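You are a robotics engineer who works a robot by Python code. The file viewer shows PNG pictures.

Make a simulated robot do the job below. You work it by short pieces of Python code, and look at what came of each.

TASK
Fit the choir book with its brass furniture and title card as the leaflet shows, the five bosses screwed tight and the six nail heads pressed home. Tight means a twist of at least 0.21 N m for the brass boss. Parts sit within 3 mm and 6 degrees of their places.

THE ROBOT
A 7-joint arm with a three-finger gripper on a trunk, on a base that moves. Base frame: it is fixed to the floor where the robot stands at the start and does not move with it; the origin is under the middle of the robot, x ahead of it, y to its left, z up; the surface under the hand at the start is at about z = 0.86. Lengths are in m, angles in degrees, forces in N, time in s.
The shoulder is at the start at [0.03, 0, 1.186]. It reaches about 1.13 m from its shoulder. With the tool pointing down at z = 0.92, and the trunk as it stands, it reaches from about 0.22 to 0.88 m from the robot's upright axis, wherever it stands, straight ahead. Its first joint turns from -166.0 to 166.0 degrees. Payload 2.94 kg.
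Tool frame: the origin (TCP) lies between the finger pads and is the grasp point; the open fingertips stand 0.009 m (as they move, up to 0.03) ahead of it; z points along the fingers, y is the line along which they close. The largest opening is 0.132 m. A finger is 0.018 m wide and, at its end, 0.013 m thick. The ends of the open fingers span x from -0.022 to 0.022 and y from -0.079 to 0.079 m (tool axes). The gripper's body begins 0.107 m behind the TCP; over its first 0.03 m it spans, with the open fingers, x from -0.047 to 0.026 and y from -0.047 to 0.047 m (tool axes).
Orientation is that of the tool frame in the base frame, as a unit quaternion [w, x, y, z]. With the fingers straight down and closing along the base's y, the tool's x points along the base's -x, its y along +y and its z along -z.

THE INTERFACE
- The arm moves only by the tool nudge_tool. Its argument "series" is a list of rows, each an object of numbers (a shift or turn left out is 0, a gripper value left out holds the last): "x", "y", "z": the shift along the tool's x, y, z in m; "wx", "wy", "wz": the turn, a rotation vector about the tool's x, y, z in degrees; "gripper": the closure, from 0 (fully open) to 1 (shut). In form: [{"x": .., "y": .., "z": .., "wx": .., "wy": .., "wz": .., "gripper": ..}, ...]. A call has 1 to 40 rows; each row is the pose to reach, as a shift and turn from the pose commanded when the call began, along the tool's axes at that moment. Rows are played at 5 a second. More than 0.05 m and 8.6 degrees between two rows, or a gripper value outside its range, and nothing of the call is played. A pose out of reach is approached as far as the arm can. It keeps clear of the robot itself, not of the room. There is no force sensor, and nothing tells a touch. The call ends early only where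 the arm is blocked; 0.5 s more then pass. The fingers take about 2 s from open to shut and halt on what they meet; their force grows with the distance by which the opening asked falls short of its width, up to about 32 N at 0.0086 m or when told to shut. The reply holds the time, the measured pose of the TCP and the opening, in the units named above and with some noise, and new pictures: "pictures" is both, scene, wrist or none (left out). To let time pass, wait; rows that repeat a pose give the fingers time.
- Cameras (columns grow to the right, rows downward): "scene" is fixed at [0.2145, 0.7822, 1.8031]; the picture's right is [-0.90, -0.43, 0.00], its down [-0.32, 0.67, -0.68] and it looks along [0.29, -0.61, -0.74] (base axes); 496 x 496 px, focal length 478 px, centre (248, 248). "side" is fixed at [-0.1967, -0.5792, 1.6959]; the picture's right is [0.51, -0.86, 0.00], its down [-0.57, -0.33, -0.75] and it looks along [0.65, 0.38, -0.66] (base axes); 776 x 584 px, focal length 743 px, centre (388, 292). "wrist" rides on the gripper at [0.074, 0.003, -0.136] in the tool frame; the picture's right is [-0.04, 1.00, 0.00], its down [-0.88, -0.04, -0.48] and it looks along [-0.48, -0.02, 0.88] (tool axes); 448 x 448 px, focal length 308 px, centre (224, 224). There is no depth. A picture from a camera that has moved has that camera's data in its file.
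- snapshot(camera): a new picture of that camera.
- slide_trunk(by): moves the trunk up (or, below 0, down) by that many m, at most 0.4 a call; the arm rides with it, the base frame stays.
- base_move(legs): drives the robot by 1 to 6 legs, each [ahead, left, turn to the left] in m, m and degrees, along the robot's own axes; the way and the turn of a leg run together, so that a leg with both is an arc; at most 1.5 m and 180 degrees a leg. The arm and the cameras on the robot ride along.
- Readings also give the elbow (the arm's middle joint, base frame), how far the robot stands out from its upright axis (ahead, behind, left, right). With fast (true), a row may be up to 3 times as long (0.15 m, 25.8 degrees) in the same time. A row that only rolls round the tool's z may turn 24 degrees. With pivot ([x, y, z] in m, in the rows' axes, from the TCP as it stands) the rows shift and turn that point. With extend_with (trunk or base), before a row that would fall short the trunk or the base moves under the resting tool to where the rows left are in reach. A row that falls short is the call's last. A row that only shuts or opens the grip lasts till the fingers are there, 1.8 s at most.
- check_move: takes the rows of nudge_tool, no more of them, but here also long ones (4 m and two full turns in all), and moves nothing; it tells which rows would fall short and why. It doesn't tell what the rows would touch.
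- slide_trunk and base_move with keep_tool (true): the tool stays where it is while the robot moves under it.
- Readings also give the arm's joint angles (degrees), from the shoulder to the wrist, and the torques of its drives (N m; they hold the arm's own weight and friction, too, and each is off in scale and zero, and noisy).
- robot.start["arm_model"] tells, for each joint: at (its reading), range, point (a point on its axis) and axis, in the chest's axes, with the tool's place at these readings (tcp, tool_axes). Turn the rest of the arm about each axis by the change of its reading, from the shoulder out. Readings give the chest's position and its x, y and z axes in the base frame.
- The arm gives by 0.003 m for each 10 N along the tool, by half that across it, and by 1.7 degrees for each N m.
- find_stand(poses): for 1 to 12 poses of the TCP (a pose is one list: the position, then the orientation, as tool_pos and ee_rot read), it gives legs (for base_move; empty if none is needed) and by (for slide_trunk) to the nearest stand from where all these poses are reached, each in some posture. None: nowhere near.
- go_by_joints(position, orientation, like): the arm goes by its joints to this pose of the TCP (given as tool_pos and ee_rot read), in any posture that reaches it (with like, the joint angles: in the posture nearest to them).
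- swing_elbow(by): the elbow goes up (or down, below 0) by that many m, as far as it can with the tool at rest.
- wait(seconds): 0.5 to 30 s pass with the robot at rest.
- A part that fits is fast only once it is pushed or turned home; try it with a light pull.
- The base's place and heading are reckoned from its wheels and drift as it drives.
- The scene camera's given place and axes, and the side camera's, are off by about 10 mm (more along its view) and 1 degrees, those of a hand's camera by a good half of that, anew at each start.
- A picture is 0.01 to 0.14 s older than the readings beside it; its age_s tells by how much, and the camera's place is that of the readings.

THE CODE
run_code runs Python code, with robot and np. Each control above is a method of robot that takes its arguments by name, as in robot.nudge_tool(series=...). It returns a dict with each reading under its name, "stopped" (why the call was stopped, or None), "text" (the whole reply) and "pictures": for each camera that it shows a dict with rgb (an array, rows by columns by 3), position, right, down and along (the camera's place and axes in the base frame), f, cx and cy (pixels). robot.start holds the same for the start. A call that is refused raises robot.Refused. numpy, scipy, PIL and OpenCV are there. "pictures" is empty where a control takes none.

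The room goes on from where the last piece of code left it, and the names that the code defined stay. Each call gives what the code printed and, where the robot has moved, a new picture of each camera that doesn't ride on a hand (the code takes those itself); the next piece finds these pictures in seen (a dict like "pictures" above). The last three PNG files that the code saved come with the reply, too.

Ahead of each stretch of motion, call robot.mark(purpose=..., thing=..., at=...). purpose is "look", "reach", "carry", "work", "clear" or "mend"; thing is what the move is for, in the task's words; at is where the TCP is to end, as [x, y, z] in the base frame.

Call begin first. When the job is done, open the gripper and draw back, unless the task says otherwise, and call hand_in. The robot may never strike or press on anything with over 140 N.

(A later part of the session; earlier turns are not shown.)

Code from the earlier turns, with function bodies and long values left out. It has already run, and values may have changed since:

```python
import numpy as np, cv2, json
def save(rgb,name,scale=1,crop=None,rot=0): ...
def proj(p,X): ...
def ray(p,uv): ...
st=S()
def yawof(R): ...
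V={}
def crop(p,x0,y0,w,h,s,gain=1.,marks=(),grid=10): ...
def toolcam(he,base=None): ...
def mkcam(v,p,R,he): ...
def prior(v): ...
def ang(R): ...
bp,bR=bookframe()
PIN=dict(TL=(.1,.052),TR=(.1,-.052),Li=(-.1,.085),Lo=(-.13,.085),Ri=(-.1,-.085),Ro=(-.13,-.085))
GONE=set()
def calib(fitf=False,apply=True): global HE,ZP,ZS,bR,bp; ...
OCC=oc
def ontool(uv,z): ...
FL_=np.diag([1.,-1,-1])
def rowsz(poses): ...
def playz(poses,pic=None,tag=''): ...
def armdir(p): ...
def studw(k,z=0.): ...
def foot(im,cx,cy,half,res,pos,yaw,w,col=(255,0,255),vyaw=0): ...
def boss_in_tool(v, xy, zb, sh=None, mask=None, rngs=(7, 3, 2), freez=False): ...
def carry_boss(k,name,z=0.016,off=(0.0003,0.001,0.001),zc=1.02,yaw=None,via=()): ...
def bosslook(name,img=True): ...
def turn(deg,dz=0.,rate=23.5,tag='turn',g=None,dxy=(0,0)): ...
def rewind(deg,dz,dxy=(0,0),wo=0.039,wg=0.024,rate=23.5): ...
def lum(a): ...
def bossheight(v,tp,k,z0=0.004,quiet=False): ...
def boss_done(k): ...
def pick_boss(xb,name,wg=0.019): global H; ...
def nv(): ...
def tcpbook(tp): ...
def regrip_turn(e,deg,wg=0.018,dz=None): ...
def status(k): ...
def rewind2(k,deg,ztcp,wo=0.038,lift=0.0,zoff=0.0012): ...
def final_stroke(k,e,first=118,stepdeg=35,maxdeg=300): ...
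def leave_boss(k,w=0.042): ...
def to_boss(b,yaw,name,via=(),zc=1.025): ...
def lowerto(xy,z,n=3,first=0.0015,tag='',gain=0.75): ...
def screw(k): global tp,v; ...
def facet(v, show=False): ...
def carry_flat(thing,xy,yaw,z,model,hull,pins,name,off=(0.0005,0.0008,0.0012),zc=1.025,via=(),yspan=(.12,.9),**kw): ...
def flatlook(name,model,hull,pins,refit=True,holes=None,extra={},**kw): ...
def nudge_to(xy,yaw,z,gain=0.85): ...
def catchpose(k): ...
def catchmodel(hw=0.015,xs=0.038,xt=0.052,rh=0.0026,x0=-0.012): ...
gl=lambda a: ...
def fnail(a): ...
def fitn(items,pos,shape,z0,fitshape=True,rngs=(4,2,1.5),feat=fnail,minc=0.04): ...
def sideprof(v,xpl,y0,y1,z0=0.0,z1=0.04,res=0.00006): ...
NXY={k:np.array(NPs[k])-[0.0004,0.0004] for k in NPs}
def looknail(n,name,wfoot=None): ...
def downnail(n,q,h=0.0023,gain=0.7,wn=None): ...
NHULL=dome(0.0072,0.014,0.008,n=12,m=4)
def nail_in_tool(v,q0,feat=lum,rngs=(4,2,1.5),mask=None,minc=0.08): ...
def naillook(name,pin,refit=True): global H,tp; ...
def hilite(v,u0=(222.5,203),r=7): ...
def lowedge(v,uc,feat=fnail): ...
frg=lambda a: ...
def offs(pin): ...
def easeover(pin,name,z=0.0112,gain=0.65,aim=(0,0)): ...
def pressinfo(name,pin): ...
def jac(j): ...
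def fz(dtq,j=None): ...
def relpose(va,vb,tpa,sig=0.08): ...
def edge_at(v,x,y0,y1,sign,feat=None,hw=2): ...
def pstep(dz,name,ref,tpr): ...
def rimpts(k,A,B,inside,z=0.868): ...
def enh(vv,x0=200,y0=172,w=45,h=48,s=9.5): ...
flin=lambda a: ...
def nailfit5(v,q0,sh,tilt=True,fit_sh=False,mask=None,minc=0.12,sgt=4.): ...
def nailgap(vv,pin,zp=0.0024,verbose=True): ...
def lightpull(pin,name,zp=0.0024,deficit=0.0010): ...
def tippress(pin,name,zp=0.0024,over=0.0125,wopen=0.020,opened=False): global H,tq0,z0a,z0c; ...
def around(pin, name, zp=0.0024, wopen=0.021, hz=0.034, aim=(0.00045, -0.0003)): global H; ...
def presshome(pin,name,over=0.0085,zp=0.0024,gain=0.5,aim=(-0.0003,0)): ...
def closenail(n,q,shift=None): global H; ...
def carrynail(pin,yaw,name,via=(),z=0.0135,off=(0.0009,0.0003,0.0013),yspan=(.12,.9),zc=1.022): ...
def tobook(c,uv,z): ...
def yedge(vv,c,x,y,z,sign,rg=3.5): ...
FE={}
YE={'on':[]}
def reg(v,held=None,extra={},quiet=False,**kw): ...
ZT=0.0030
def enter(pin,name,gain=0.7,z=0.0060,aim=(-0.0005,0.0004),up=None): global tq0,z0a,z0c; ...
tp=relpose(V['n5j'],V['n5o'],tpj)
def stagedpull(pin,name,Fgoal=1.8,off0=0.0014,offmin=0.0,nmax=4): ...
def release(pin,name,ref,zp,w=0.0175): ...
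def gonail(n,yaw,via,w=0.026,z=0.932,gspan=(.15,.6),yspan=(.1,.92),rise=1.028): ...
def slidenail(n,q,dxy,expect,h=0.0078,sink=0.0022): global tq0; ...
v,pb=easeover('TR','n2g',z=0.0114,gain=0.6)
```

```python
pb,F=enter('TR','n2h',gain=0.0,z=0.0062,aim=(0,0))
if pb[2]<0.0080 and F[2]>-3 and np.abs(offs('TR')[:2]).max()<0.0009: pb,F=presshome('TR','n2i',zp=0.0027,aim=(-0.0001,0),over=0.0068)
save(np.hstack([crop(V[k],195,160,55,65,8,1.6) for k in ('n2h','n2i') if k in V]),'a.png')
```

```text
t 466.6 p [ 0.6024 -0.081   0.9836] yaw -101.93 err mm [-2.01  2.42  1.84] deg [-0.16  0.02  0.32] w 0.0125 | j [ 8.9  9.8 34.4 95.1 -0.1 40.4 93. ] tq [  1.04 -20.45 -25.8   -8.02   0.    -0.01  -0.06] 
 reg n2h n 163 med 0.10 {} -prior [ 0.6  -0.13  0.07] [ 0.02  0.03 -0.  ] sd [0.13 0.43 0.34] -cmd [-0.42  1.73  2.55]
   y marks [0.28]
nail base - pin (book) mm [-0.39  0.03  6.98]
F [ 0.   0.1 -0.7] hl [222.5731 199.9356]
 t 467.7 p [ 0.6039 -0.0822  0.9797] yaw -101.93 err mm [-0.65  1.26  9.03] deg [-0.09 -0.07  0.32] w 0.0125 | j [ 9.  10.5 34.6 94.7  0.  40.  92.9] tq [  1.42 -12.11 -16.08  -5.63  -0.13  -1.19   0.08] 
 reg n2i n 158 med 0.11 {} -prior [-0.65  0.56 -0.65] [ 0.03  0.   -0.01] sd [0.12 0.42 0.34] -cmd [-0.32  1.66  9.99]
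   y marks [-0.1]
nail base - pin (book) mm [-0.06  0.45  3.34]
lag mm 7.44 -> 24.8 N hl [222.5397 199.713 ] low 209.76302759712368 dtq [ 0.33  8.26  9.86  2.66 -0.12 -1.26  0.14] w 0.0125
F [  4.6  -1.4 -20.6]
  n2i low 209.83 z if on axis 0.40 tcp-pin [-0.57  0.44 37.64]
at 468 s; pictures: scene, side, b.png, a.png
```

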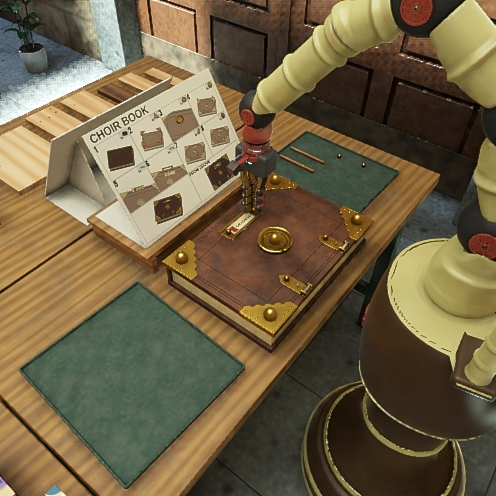

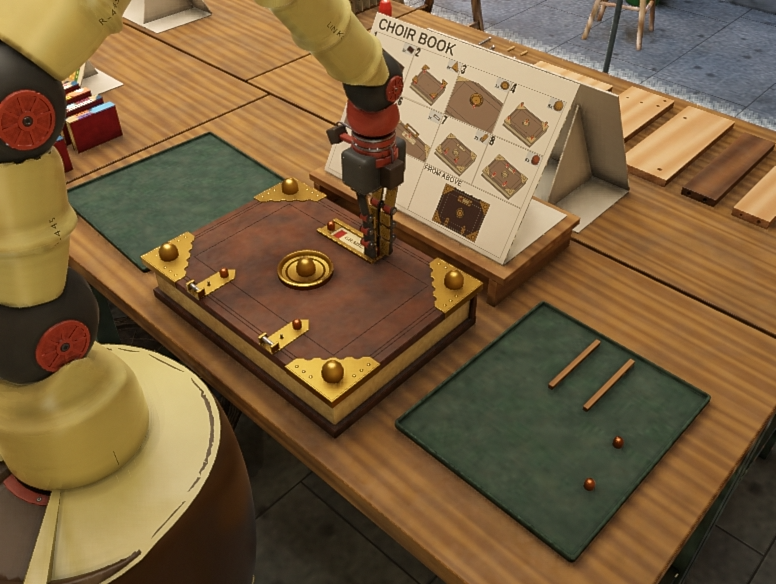

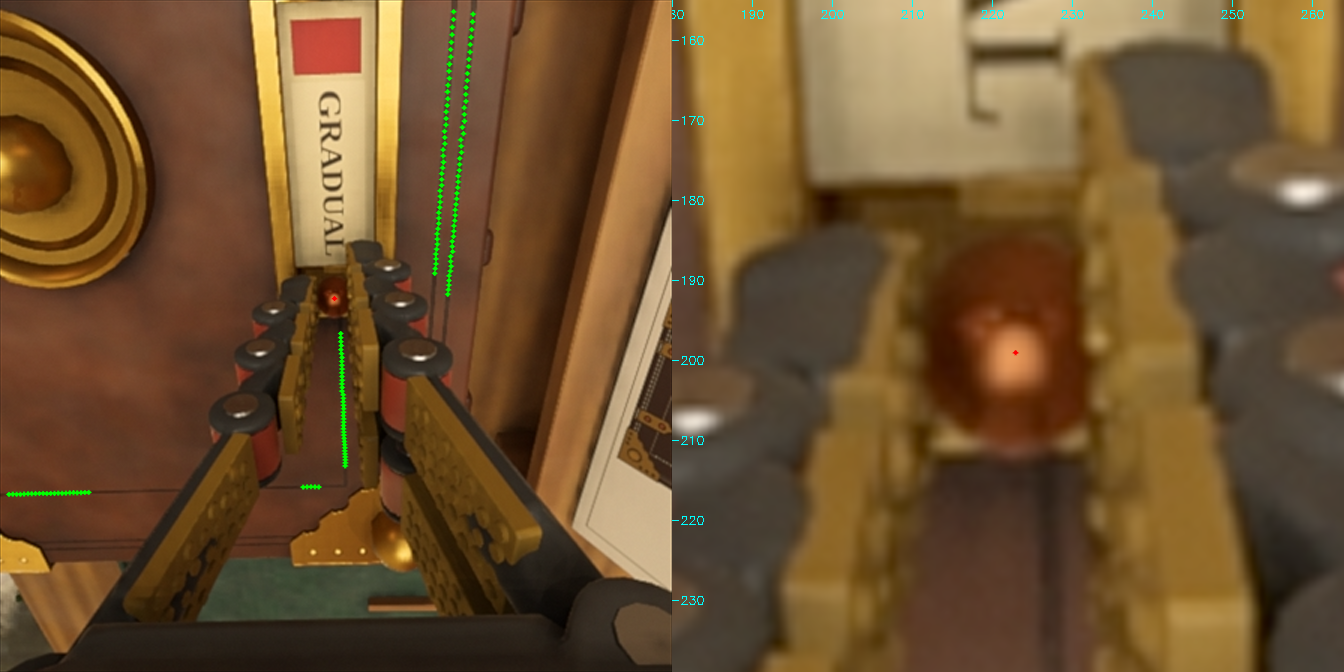

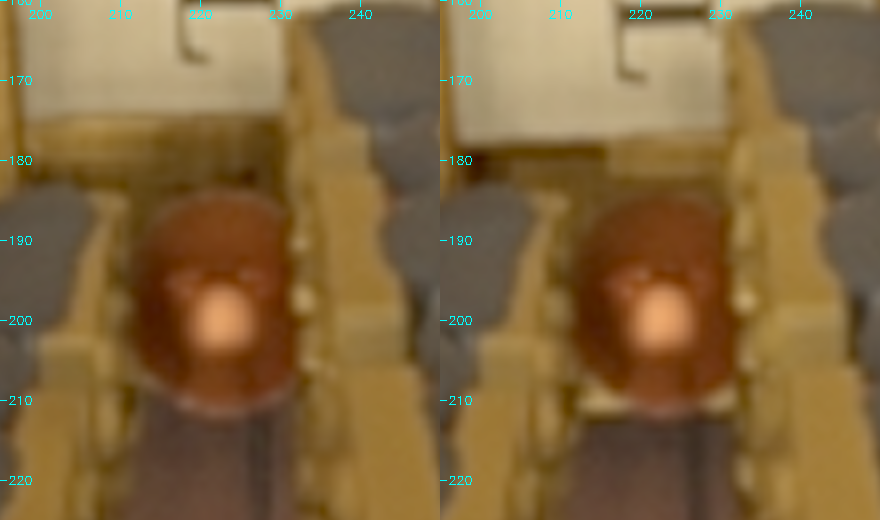

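```python
rise,F=stagedpull('TR','n2j',off0=0.0012,offmin=0.0001)
print(rise,F)
```

```text
pull t 468.3 p [ 0.604  -0.0822  0.9795] yaw -101.93 err mm [-0.55  1.26  0.03] deg [0.   0.   0.32] w 0.0125 | j [ 9.  10.2 34.5 94.9 -0.1 40.1 93. ] tq [  2.46 -20.18 -25.68  -8.57  -0.08  -0.3   -0.04] 
 rel n2j_ n2j0 d book mm [-0.09  0.01  0.03] deg [-0.05  0.    0.01] 32816
   rise 0.03 mm tcp-cmd 1.23 F [ 1.  -0.8 -1.3]
pull t 468.7 p [ 0.6039 -0.0822  0.9795] yaw -101.93 err mm [-0.65  1.26 -0.77] deg [-0.02 -0.16  0.32] w 0.0125 | j [ 9.  10.  34.6 95.1  0.  39.9 92.9] tq [  2.66 -21.62 -26.82  -8.36  -0.26   0.57  -0.08] 
 rel n2j_ n2j1 d book mm [-0.02  0.1  -0.17] deg [ 0.    0.03 -0.02] 32816
   rise -0.17 mm tcp-cmd 0.23 F [-1.8 -1.2  3.2]
-0.00016551753614990616 [-1.8031 -1.2463  3.2274]
at 469 s; pictures: scene, side
```

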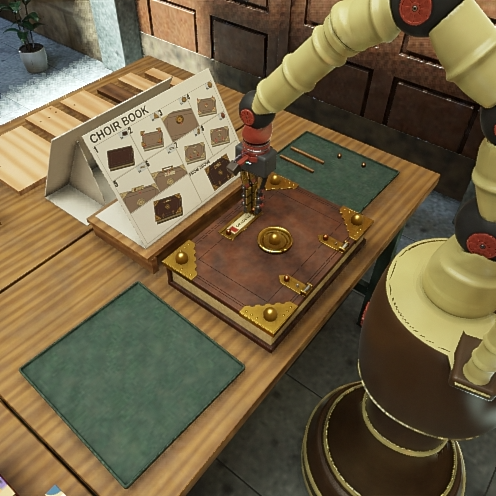

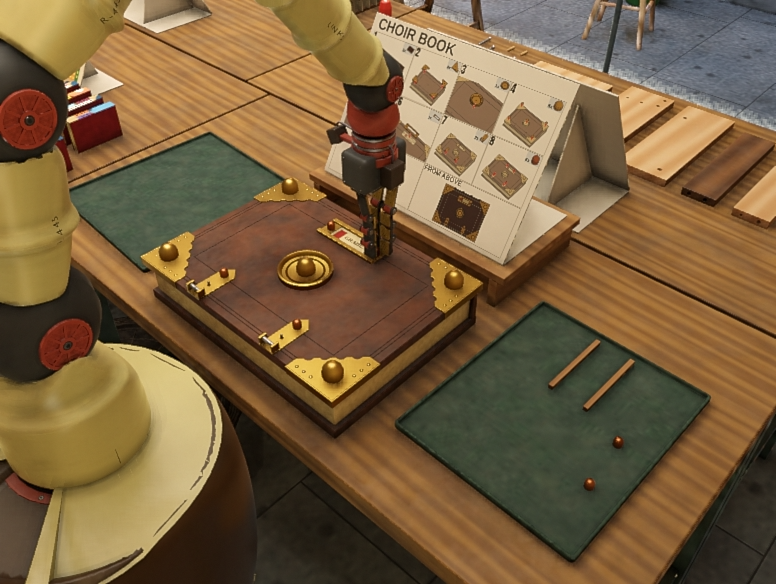

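```python
z=release('TR','n2k','n2j_',ZT,w=0.0166)
print(z)
```

```text
grip t 469.8 p [ 0.6034 -0.0835  0.9816] yaw -101.93 err mm [-1.15 -0.04  1.33] deg [0.   0.   0.32] w 0.0159 | j [ 9.  10.  34.5 95.1  0.  40.1 92.9] tq [  0.59 -20.46 -25.7   -8.    -0.06   0.01   0.02] 
 rel n2j_ n2k d book mm [-0.13 -1.32  1.29] deg [ 0.01  0.03 -0.02] 32209
  n2k low 207.50 z if on axis 0.47 tcp-pin [-0.6  -0.51 38.89]
F [-0.1 -0.1 -0.4]
0.00046653012807376263
at 470 s; pictures: scene, side, a.png
```

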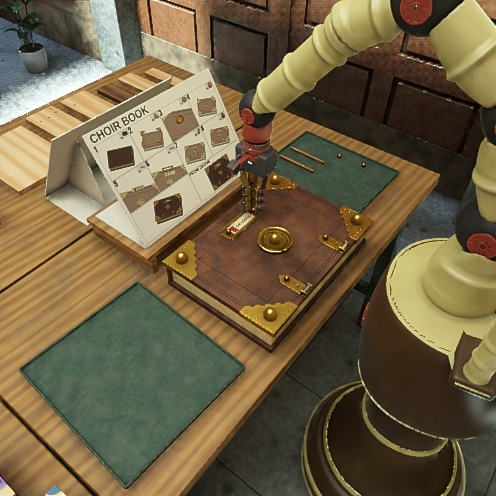

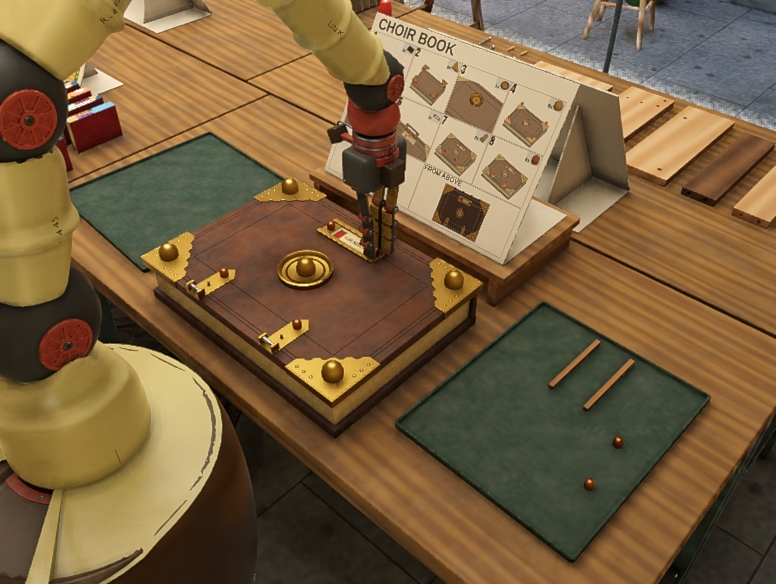

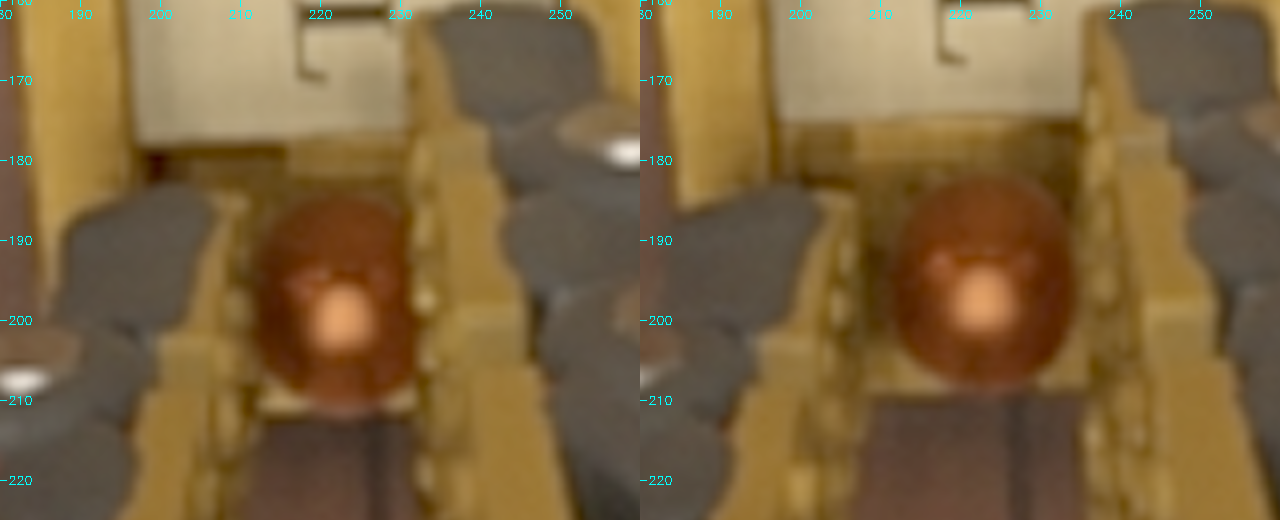

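```python
GONE.add('pTR'); OCC.append(NHULL+[*PIN['TR'],0.003]); YE['on']=[]
print(NXY, PIN, GONE)
v,q=gonail('n3',-102.25,[np.r_[0.55,-0.30,1.022]],w=0.026)
print(q)
```

```text
{'n1': array([ 0.615 , -0.3759]), 'n2': array([ 0.6326, -0.5881]), 'n3': array([ 0.5041, -0.5324]), 'n4': array([ 0.4191, -0.5208]), 'n5': array([ 0.3757, -0.53  ]), 'n6': array([ 0.3577, -0.4388])} {'TL': (0.1, 0.052), 'TR': (0.1, -0.052), 'Li': (-0.1, 0.085), 'Lo': (-0.13, 0.085), 'Ri': (-0.1, -0.085), 'Ro': (-0.13, -0.085)} {'pTR', 'pLi', 'sFL', 'sNR', 'sFR', 'sC', 'pRi', 'sNL', 'pTL'}
 t 473.6 p [ 0.5036 -0.5304  0.9349] yaw -102.02 err mm [0.07 2.28 2.9 ] deg [-0.09 -0.07  0.23] w 0.026 | j [51.4 33.1 27.6 71.  -0.2 47.8 50.7] tq [  1.07 -27.65 -29.29  -9.33  -0.01   0.04  -0.04] 
 nails n 36 med 0.31 shape [ 7.  13.7  7.8]
nail [ 0.5036 -0.5321] in tool [-1.34 -0.38 71.29] tips above tray 38.7
[-0.0013 -0.0004  0.0713]
at 474 s; pictures: scene, side, a.png
```

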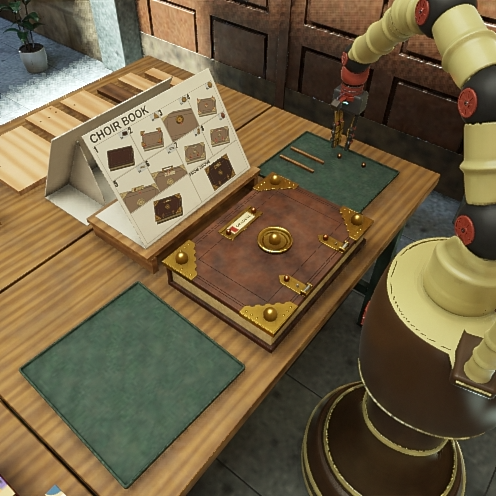

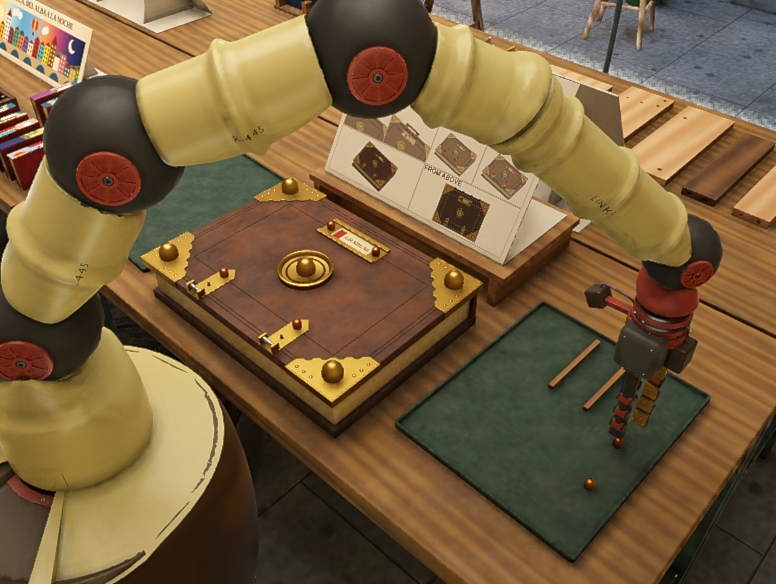

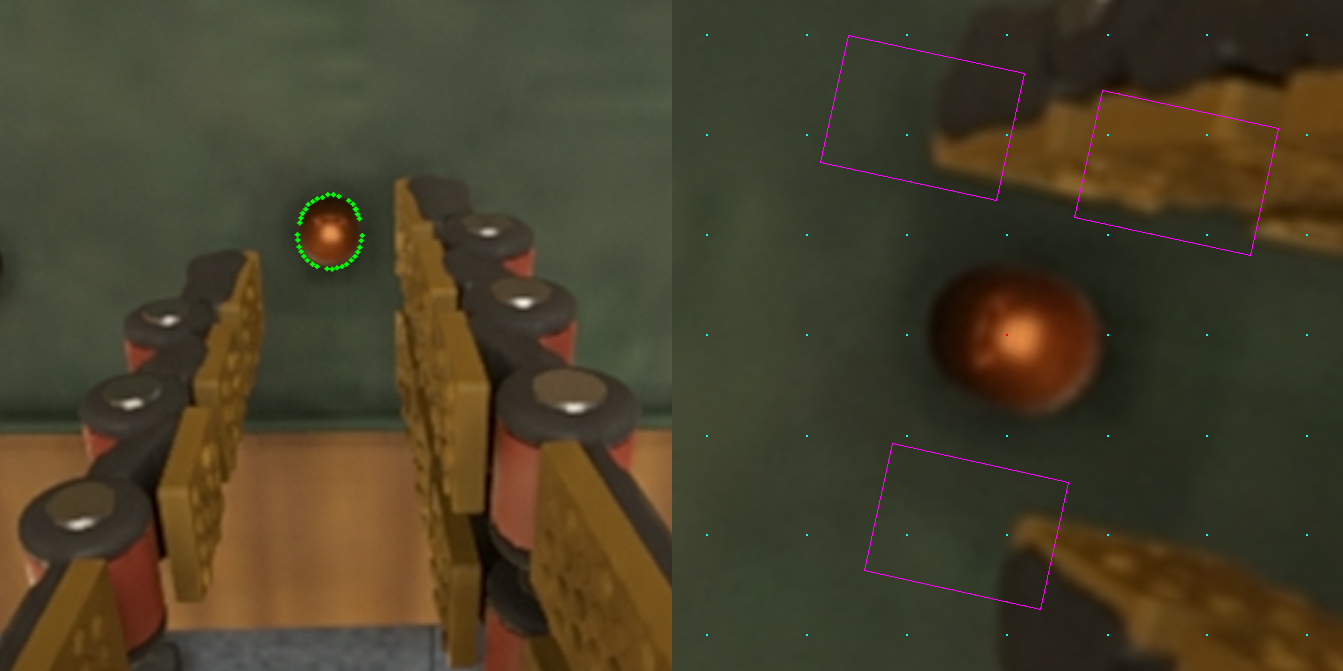

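```python
v,q=downnail('n3',q+[0.0006,0,0],h=0.0026,gain=0.6)
print(q)
```

```text
d [ -0.61  -0.32 -36.96]
 t 474.6 p [ 0.5033 -0.5328  0.8971] yaw -102.02 err mm [0.38 0.2  2.06] deg [-0.09 -0.07  0.23] w 0.026 | j [51.5 35.9 28.7 70.  -0.2 44.9 50.6] tq [  0.94 -28.49 -28.86  -8.59   0.    -0.03  -0.03] 
 nails n 36 med 0.39 shape [ 7.  13.7  7.8]
nail [ 0.5038 -0.5328] in tool [-0.04 -0.04 33.77] tips above tray 1.2
[-0.     -0.      0.0338]
at 475 s; pictures: scene, side, a.png
```

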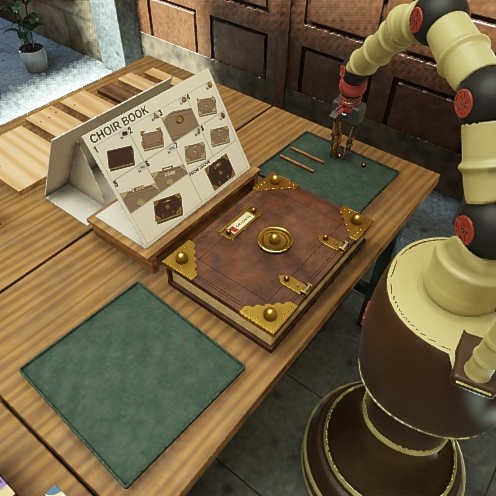

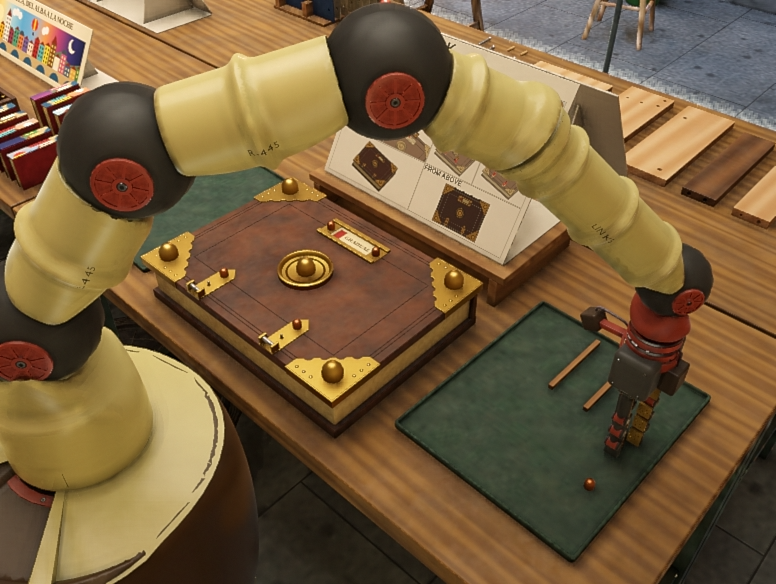

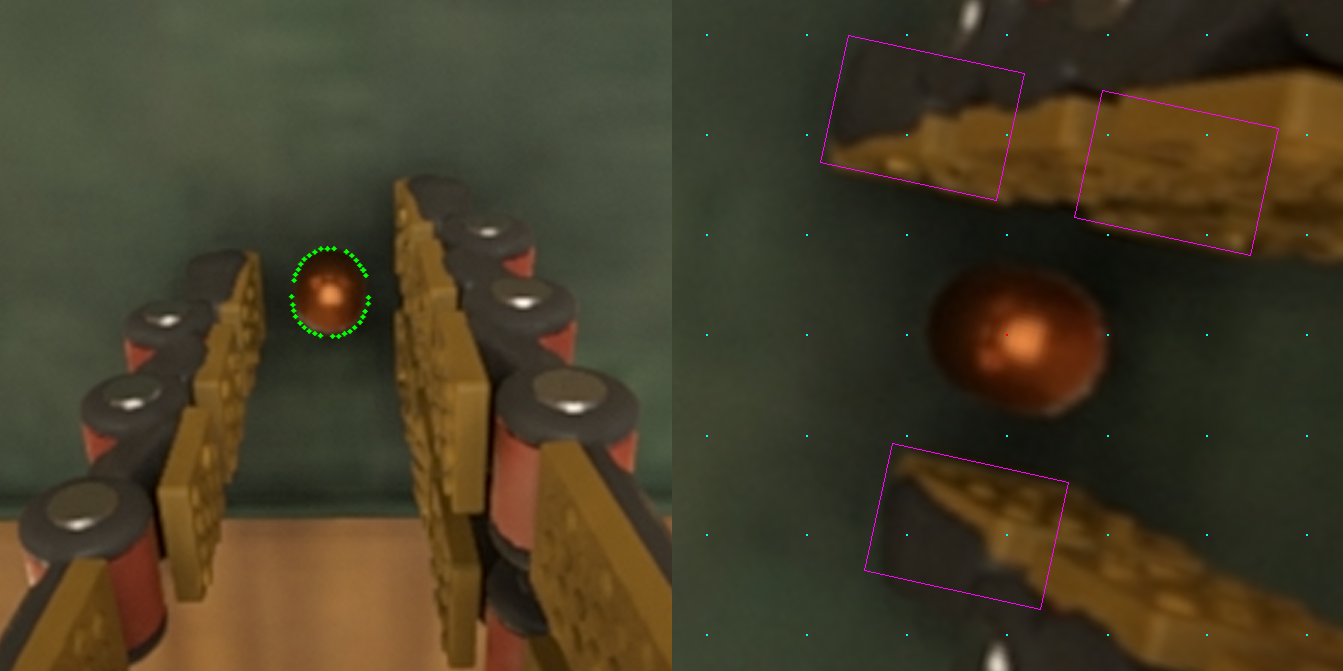

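```python
ok=closenail('n3',q,shift=np.array([0.0005,0,-0.0010]))
print(ok)
```

```text
grip t 475.8 p [ 0.5028 -0.5326  0.8988] yaw -102.02 err mm [-0.23 -0.09  2.76] deg [-0.07  0.09  0.23] w 0.0123 | j [51.4 35.8 28.7 70.  -0.2 45.1 50.7] tq [  1.14 -28.45 -29.04  -8.86   0.01   0.01  -0.05] 
low 212.17 212.67 z by low 34.21 by pose 35.05 H [-0.42  0.42 34.35] w 0.0123 F [ 0.1 -0.1  0.2]
True
at 476 s; pictures: scene, side, a.png
```

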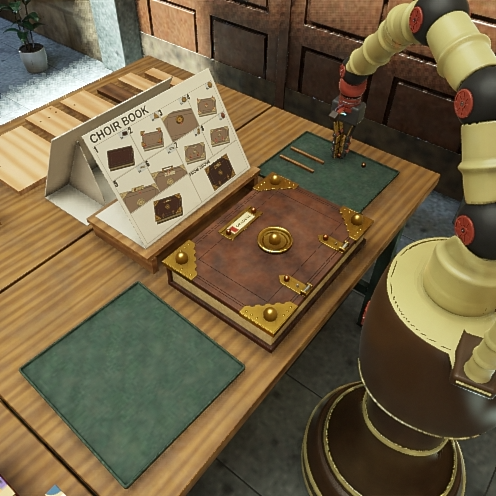

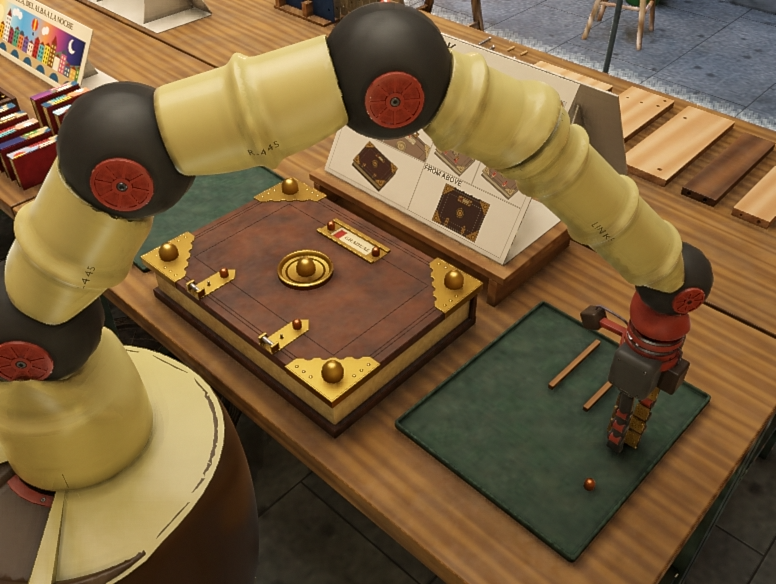

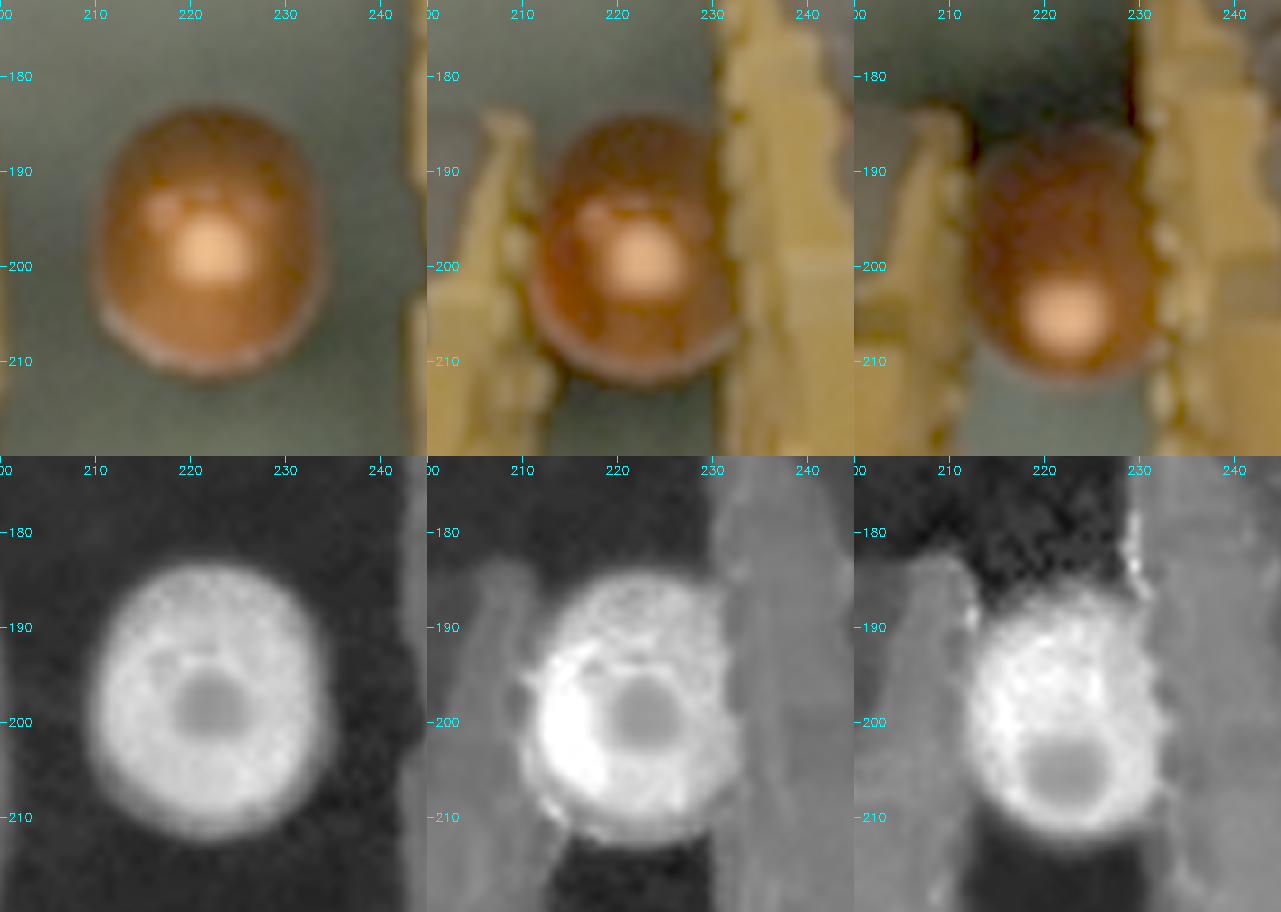

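```python
sdv=robot.snapshot(camera='side')['pictures']['side']
a=cv2.resize(sdv['rgb'][255:315,175:255],None,fx=8,fy=8,interpolation=cv2.INTER_CUBIC)
b=cv2.resize(sdv['rgb'][305:365,245:325],None,fx=8,fy=8,interpolation=cv2.INTER_CUBIC)
save(np.hstack([a,b]),'a.png')
save(np.hstack([crop(V[k],0,0,448,448,1.5,1,grid=0) for k in ('n1u','n6B')]),'b.png')
save(np.hstack([crop(V[k],0,0,448,448,1.5,1,grid=0) for k in ('k1b','k2g')]),'c.png')
for k in ('n1u','n6B','n1f','n6h','n6z'): print(k,V[k].get('w'),yawof(prior(V[k])[1]))
```

```text
n1u 0.0121 77.68040824162003
n6B 0.0194 77.82795474581152
n1f 0.0128 77.6622952480049
n6h 0.0122 77.81908282435373
n6z 0.0123 77.83945914696704
at 476 s; pictures: a.png, b.png, c.png
```

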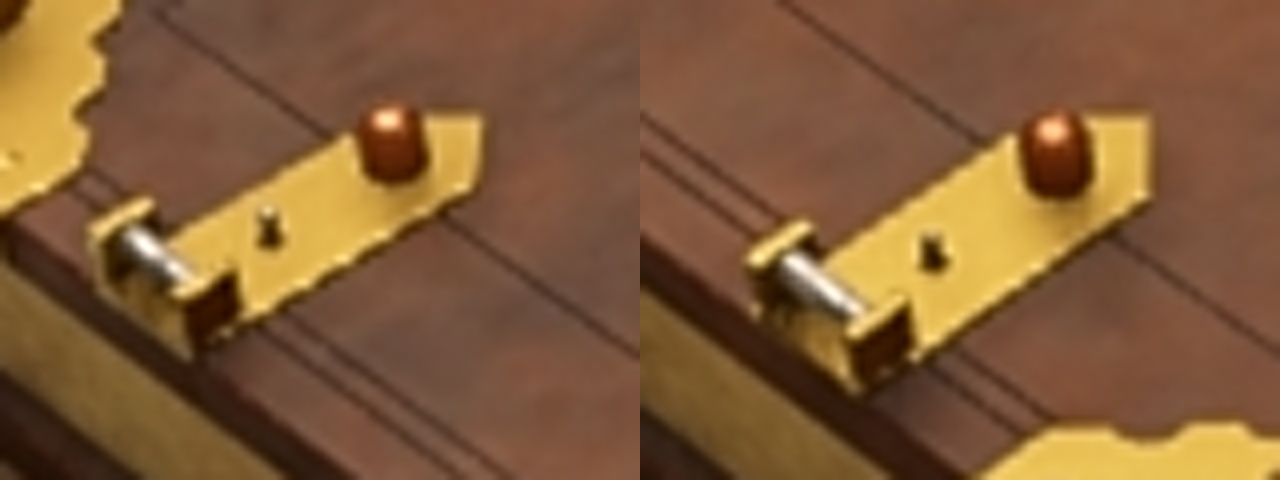

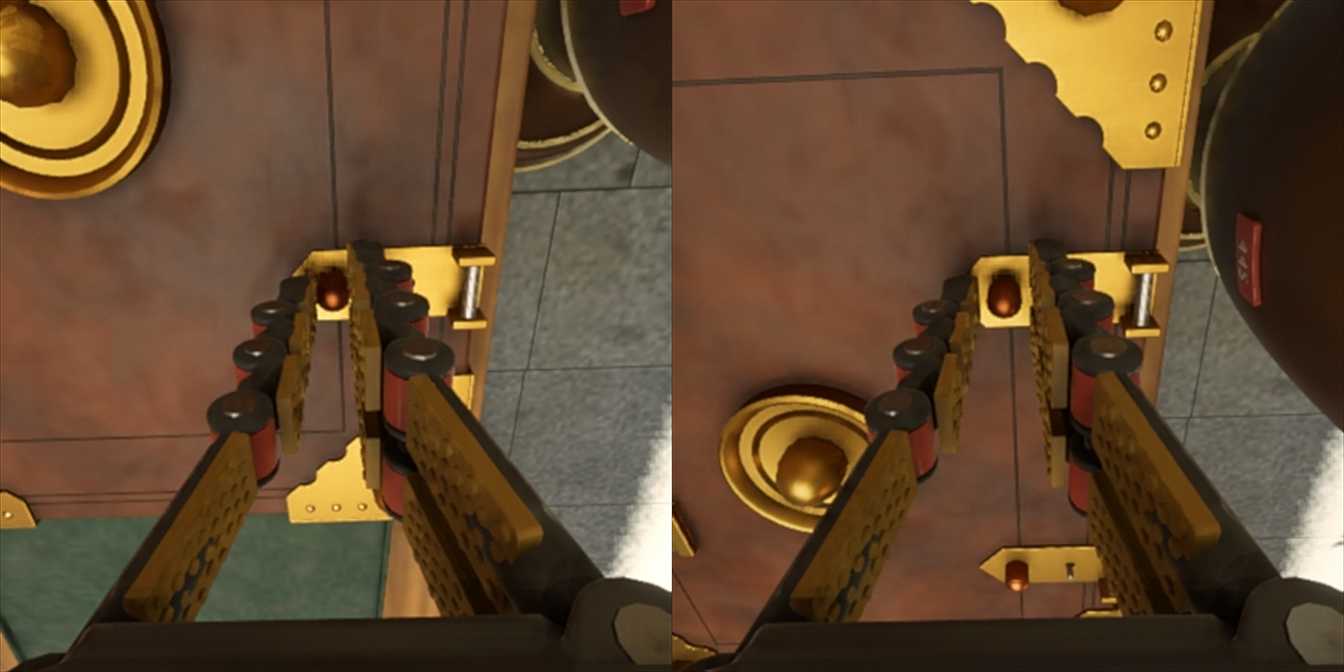

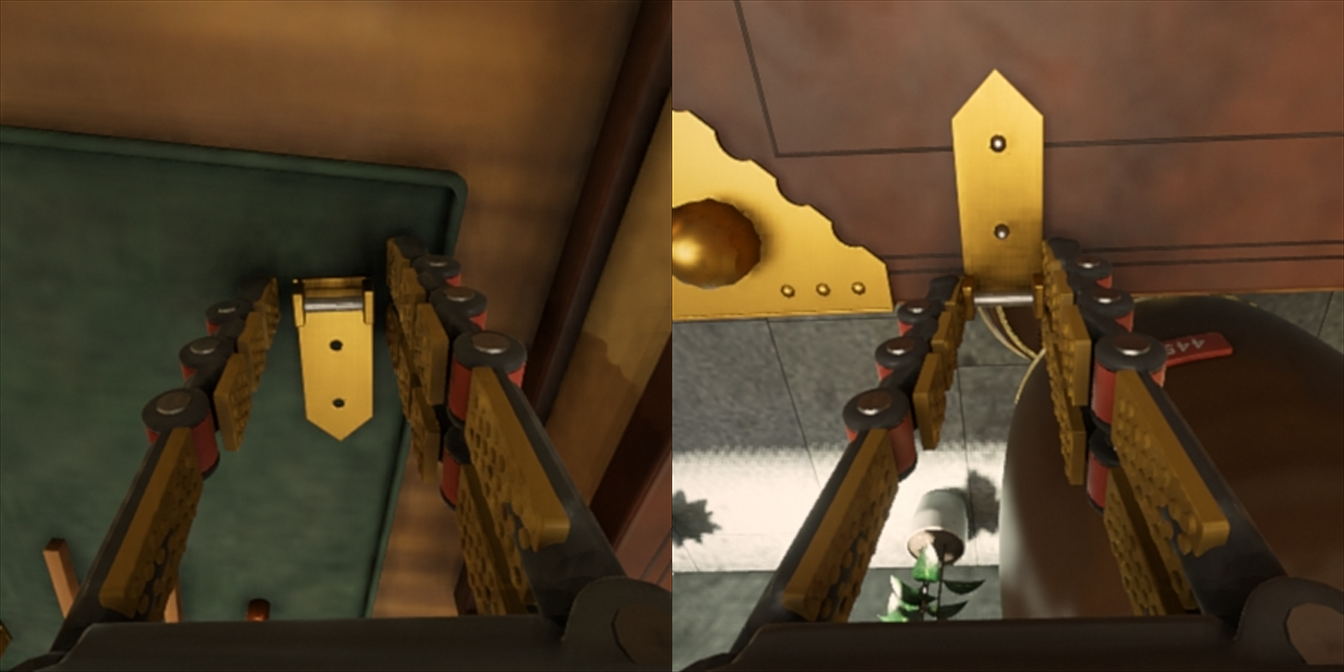

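```python
H=(np.array([-0.00015,0.00042,0.03440]),FL_)
v,pb=carrynail('Lo',-102.25,'n3c',via=[np.r_[0.47,-0.30,1.024]],z=0.0175,off=(0.0006,0.0000,0.0013))
print('tcp-cmd',np.round((tp[0]-st.pc)*1000,2))
c=mkcam(v,*tp,HE)
save(crop(v,140,130,170,140,7,1.2,[(*proj(c,bp+bR@[*PIN['Lo'],z]),(255,0,0)) for z in (0.002,0.010)]),'a.png')
```

```text
t 480.9 p [0.4106 0.103  0.9949] yaw -102.02 err mm [2.57 2.33 1.08] deg [-0.25 -0.05  0.23] w 0.0123 | j [-17.4 -13.3  39.5 121.1  -0.3  32.7 119.7] tq [  0.25 -10.5  -20.54  -7.34  -0.05   0.14  -0.01] 
 reg n3c n 162 med 0.10 {'pRo': [-0.1, 0.1]} -prior [-0.85  0.22  0.19] [-0.    0.02 -0.07] sd [0.11 0.1  0.3 ] -cmd [1.78 2.68 1.51]
nail base - pin (book) mm [ 0.58  2.76 17.71]
low 209.61194554831837
tcp-cmd [1.78 2.68 1.51]
at 481 s; pictures: scene, side, b.png, a.png
```

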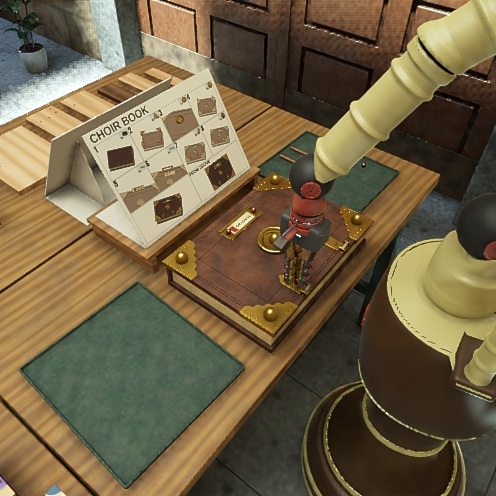

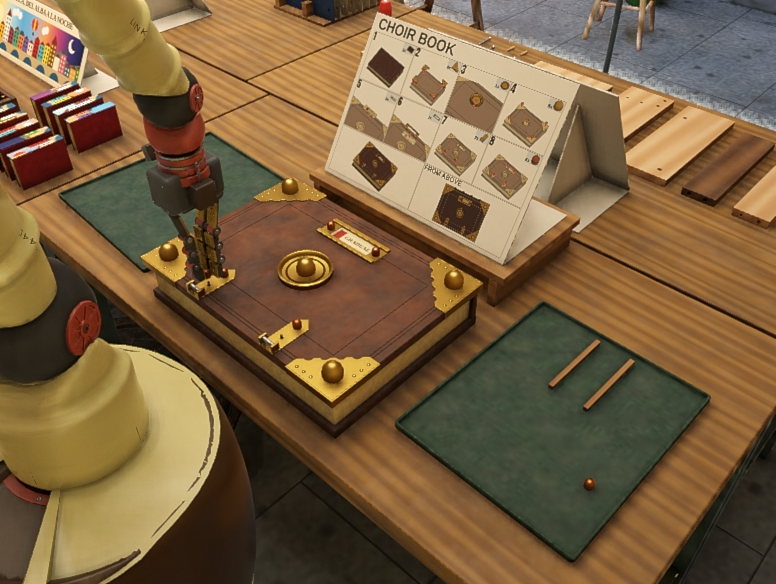

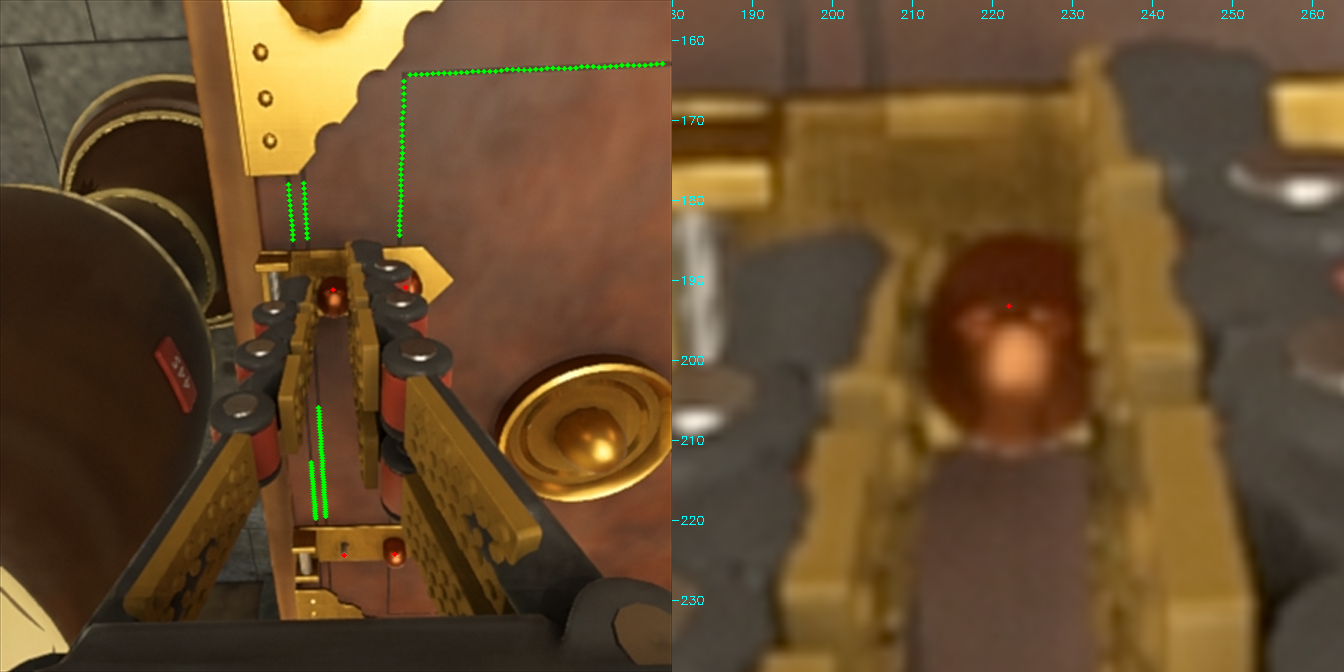

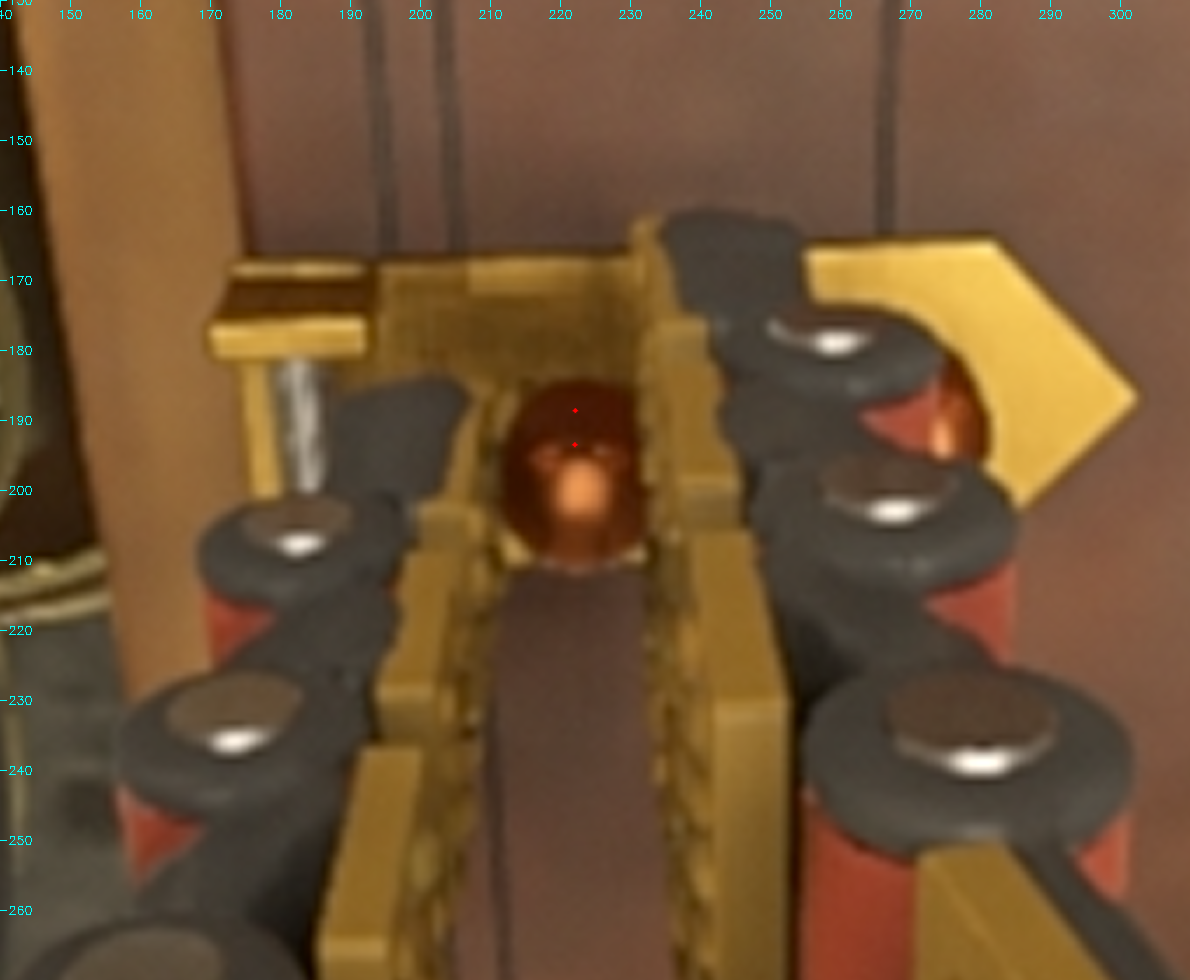

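```python
tcm=toolcam(HE)
for nm,uv,x in (('knuckle cap',(182.5,204.5),0.0105),('knuckle outer',(168,209),0.009),('tip outer',(187,190),0.009),('tip end',(200,184),0.009)):
    o=tcm['position'];d=ray(tcm,*uv) if ray.__code__.co_argcount==3 else ray(tcm,uv)
    d=d[1] if isinstance(d,tuple) else d
    print(nm,np.round((o+d*(x-o[0])/d[0])*1000,1))
e=offs('Lo');d=bR@np.r_[-0.4*(e[0]-0.0002),-0.58*e[1],0]
playz([(st.pc+d+[0,0,-0.0012],st.yaw,None),(st.pc+d+[0,0,0.0135-e[2]],st.yaw,None)])
v,pb=naillook('n3d','Lo',refit=False);print('tcp-cmd',np.round((tp[0]-st.pc)*1000,2))
c=mkcam(v,*tp,HE)
save(crop(v,140,130,170,140,7,1.2,[(*proj(c,bp+bR@[*PIN['Lo'],z]),(255,0,0)) for z in (0.002,0.010)]),'a.png')
```

```text
knuckle cap [ 10.5 -18.3  -1.3]
knuckle outer [  9.  -25.3  -2.6]
tip outer [  9.  -18.6  20.6]
tip end [  9.  -12.1  28.9]
 t 482.4 p [0.4055 0.0991 0.9918] yaw -102.02 err mm [-2.04 -0.04  2.19] deg [-0.25 -0.05  0.23] w 0.0123 | j [-17.1 -13.5  39.9 121.6  -0.3  32.  119.4] tq [  0.8  -10.64 -20.07  -7.07  -0.07   0.03   0.02] 
 reg n3d n 165 med 0.10 {'pRo': [0.0, 0.1]} -prior [0.35 1.06 0.07] [-0.   -0.    0.01] sd [0.1 0.1 0.3] -cmd [-0.72  1.18  2.22]
nail base - pin (book) mm [-1.66 -0.89 14.2 ]
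tcp-cmd [-0.72  1.18  2.22]
at 482 s; pictures: scene, side, b.png, a.png
```

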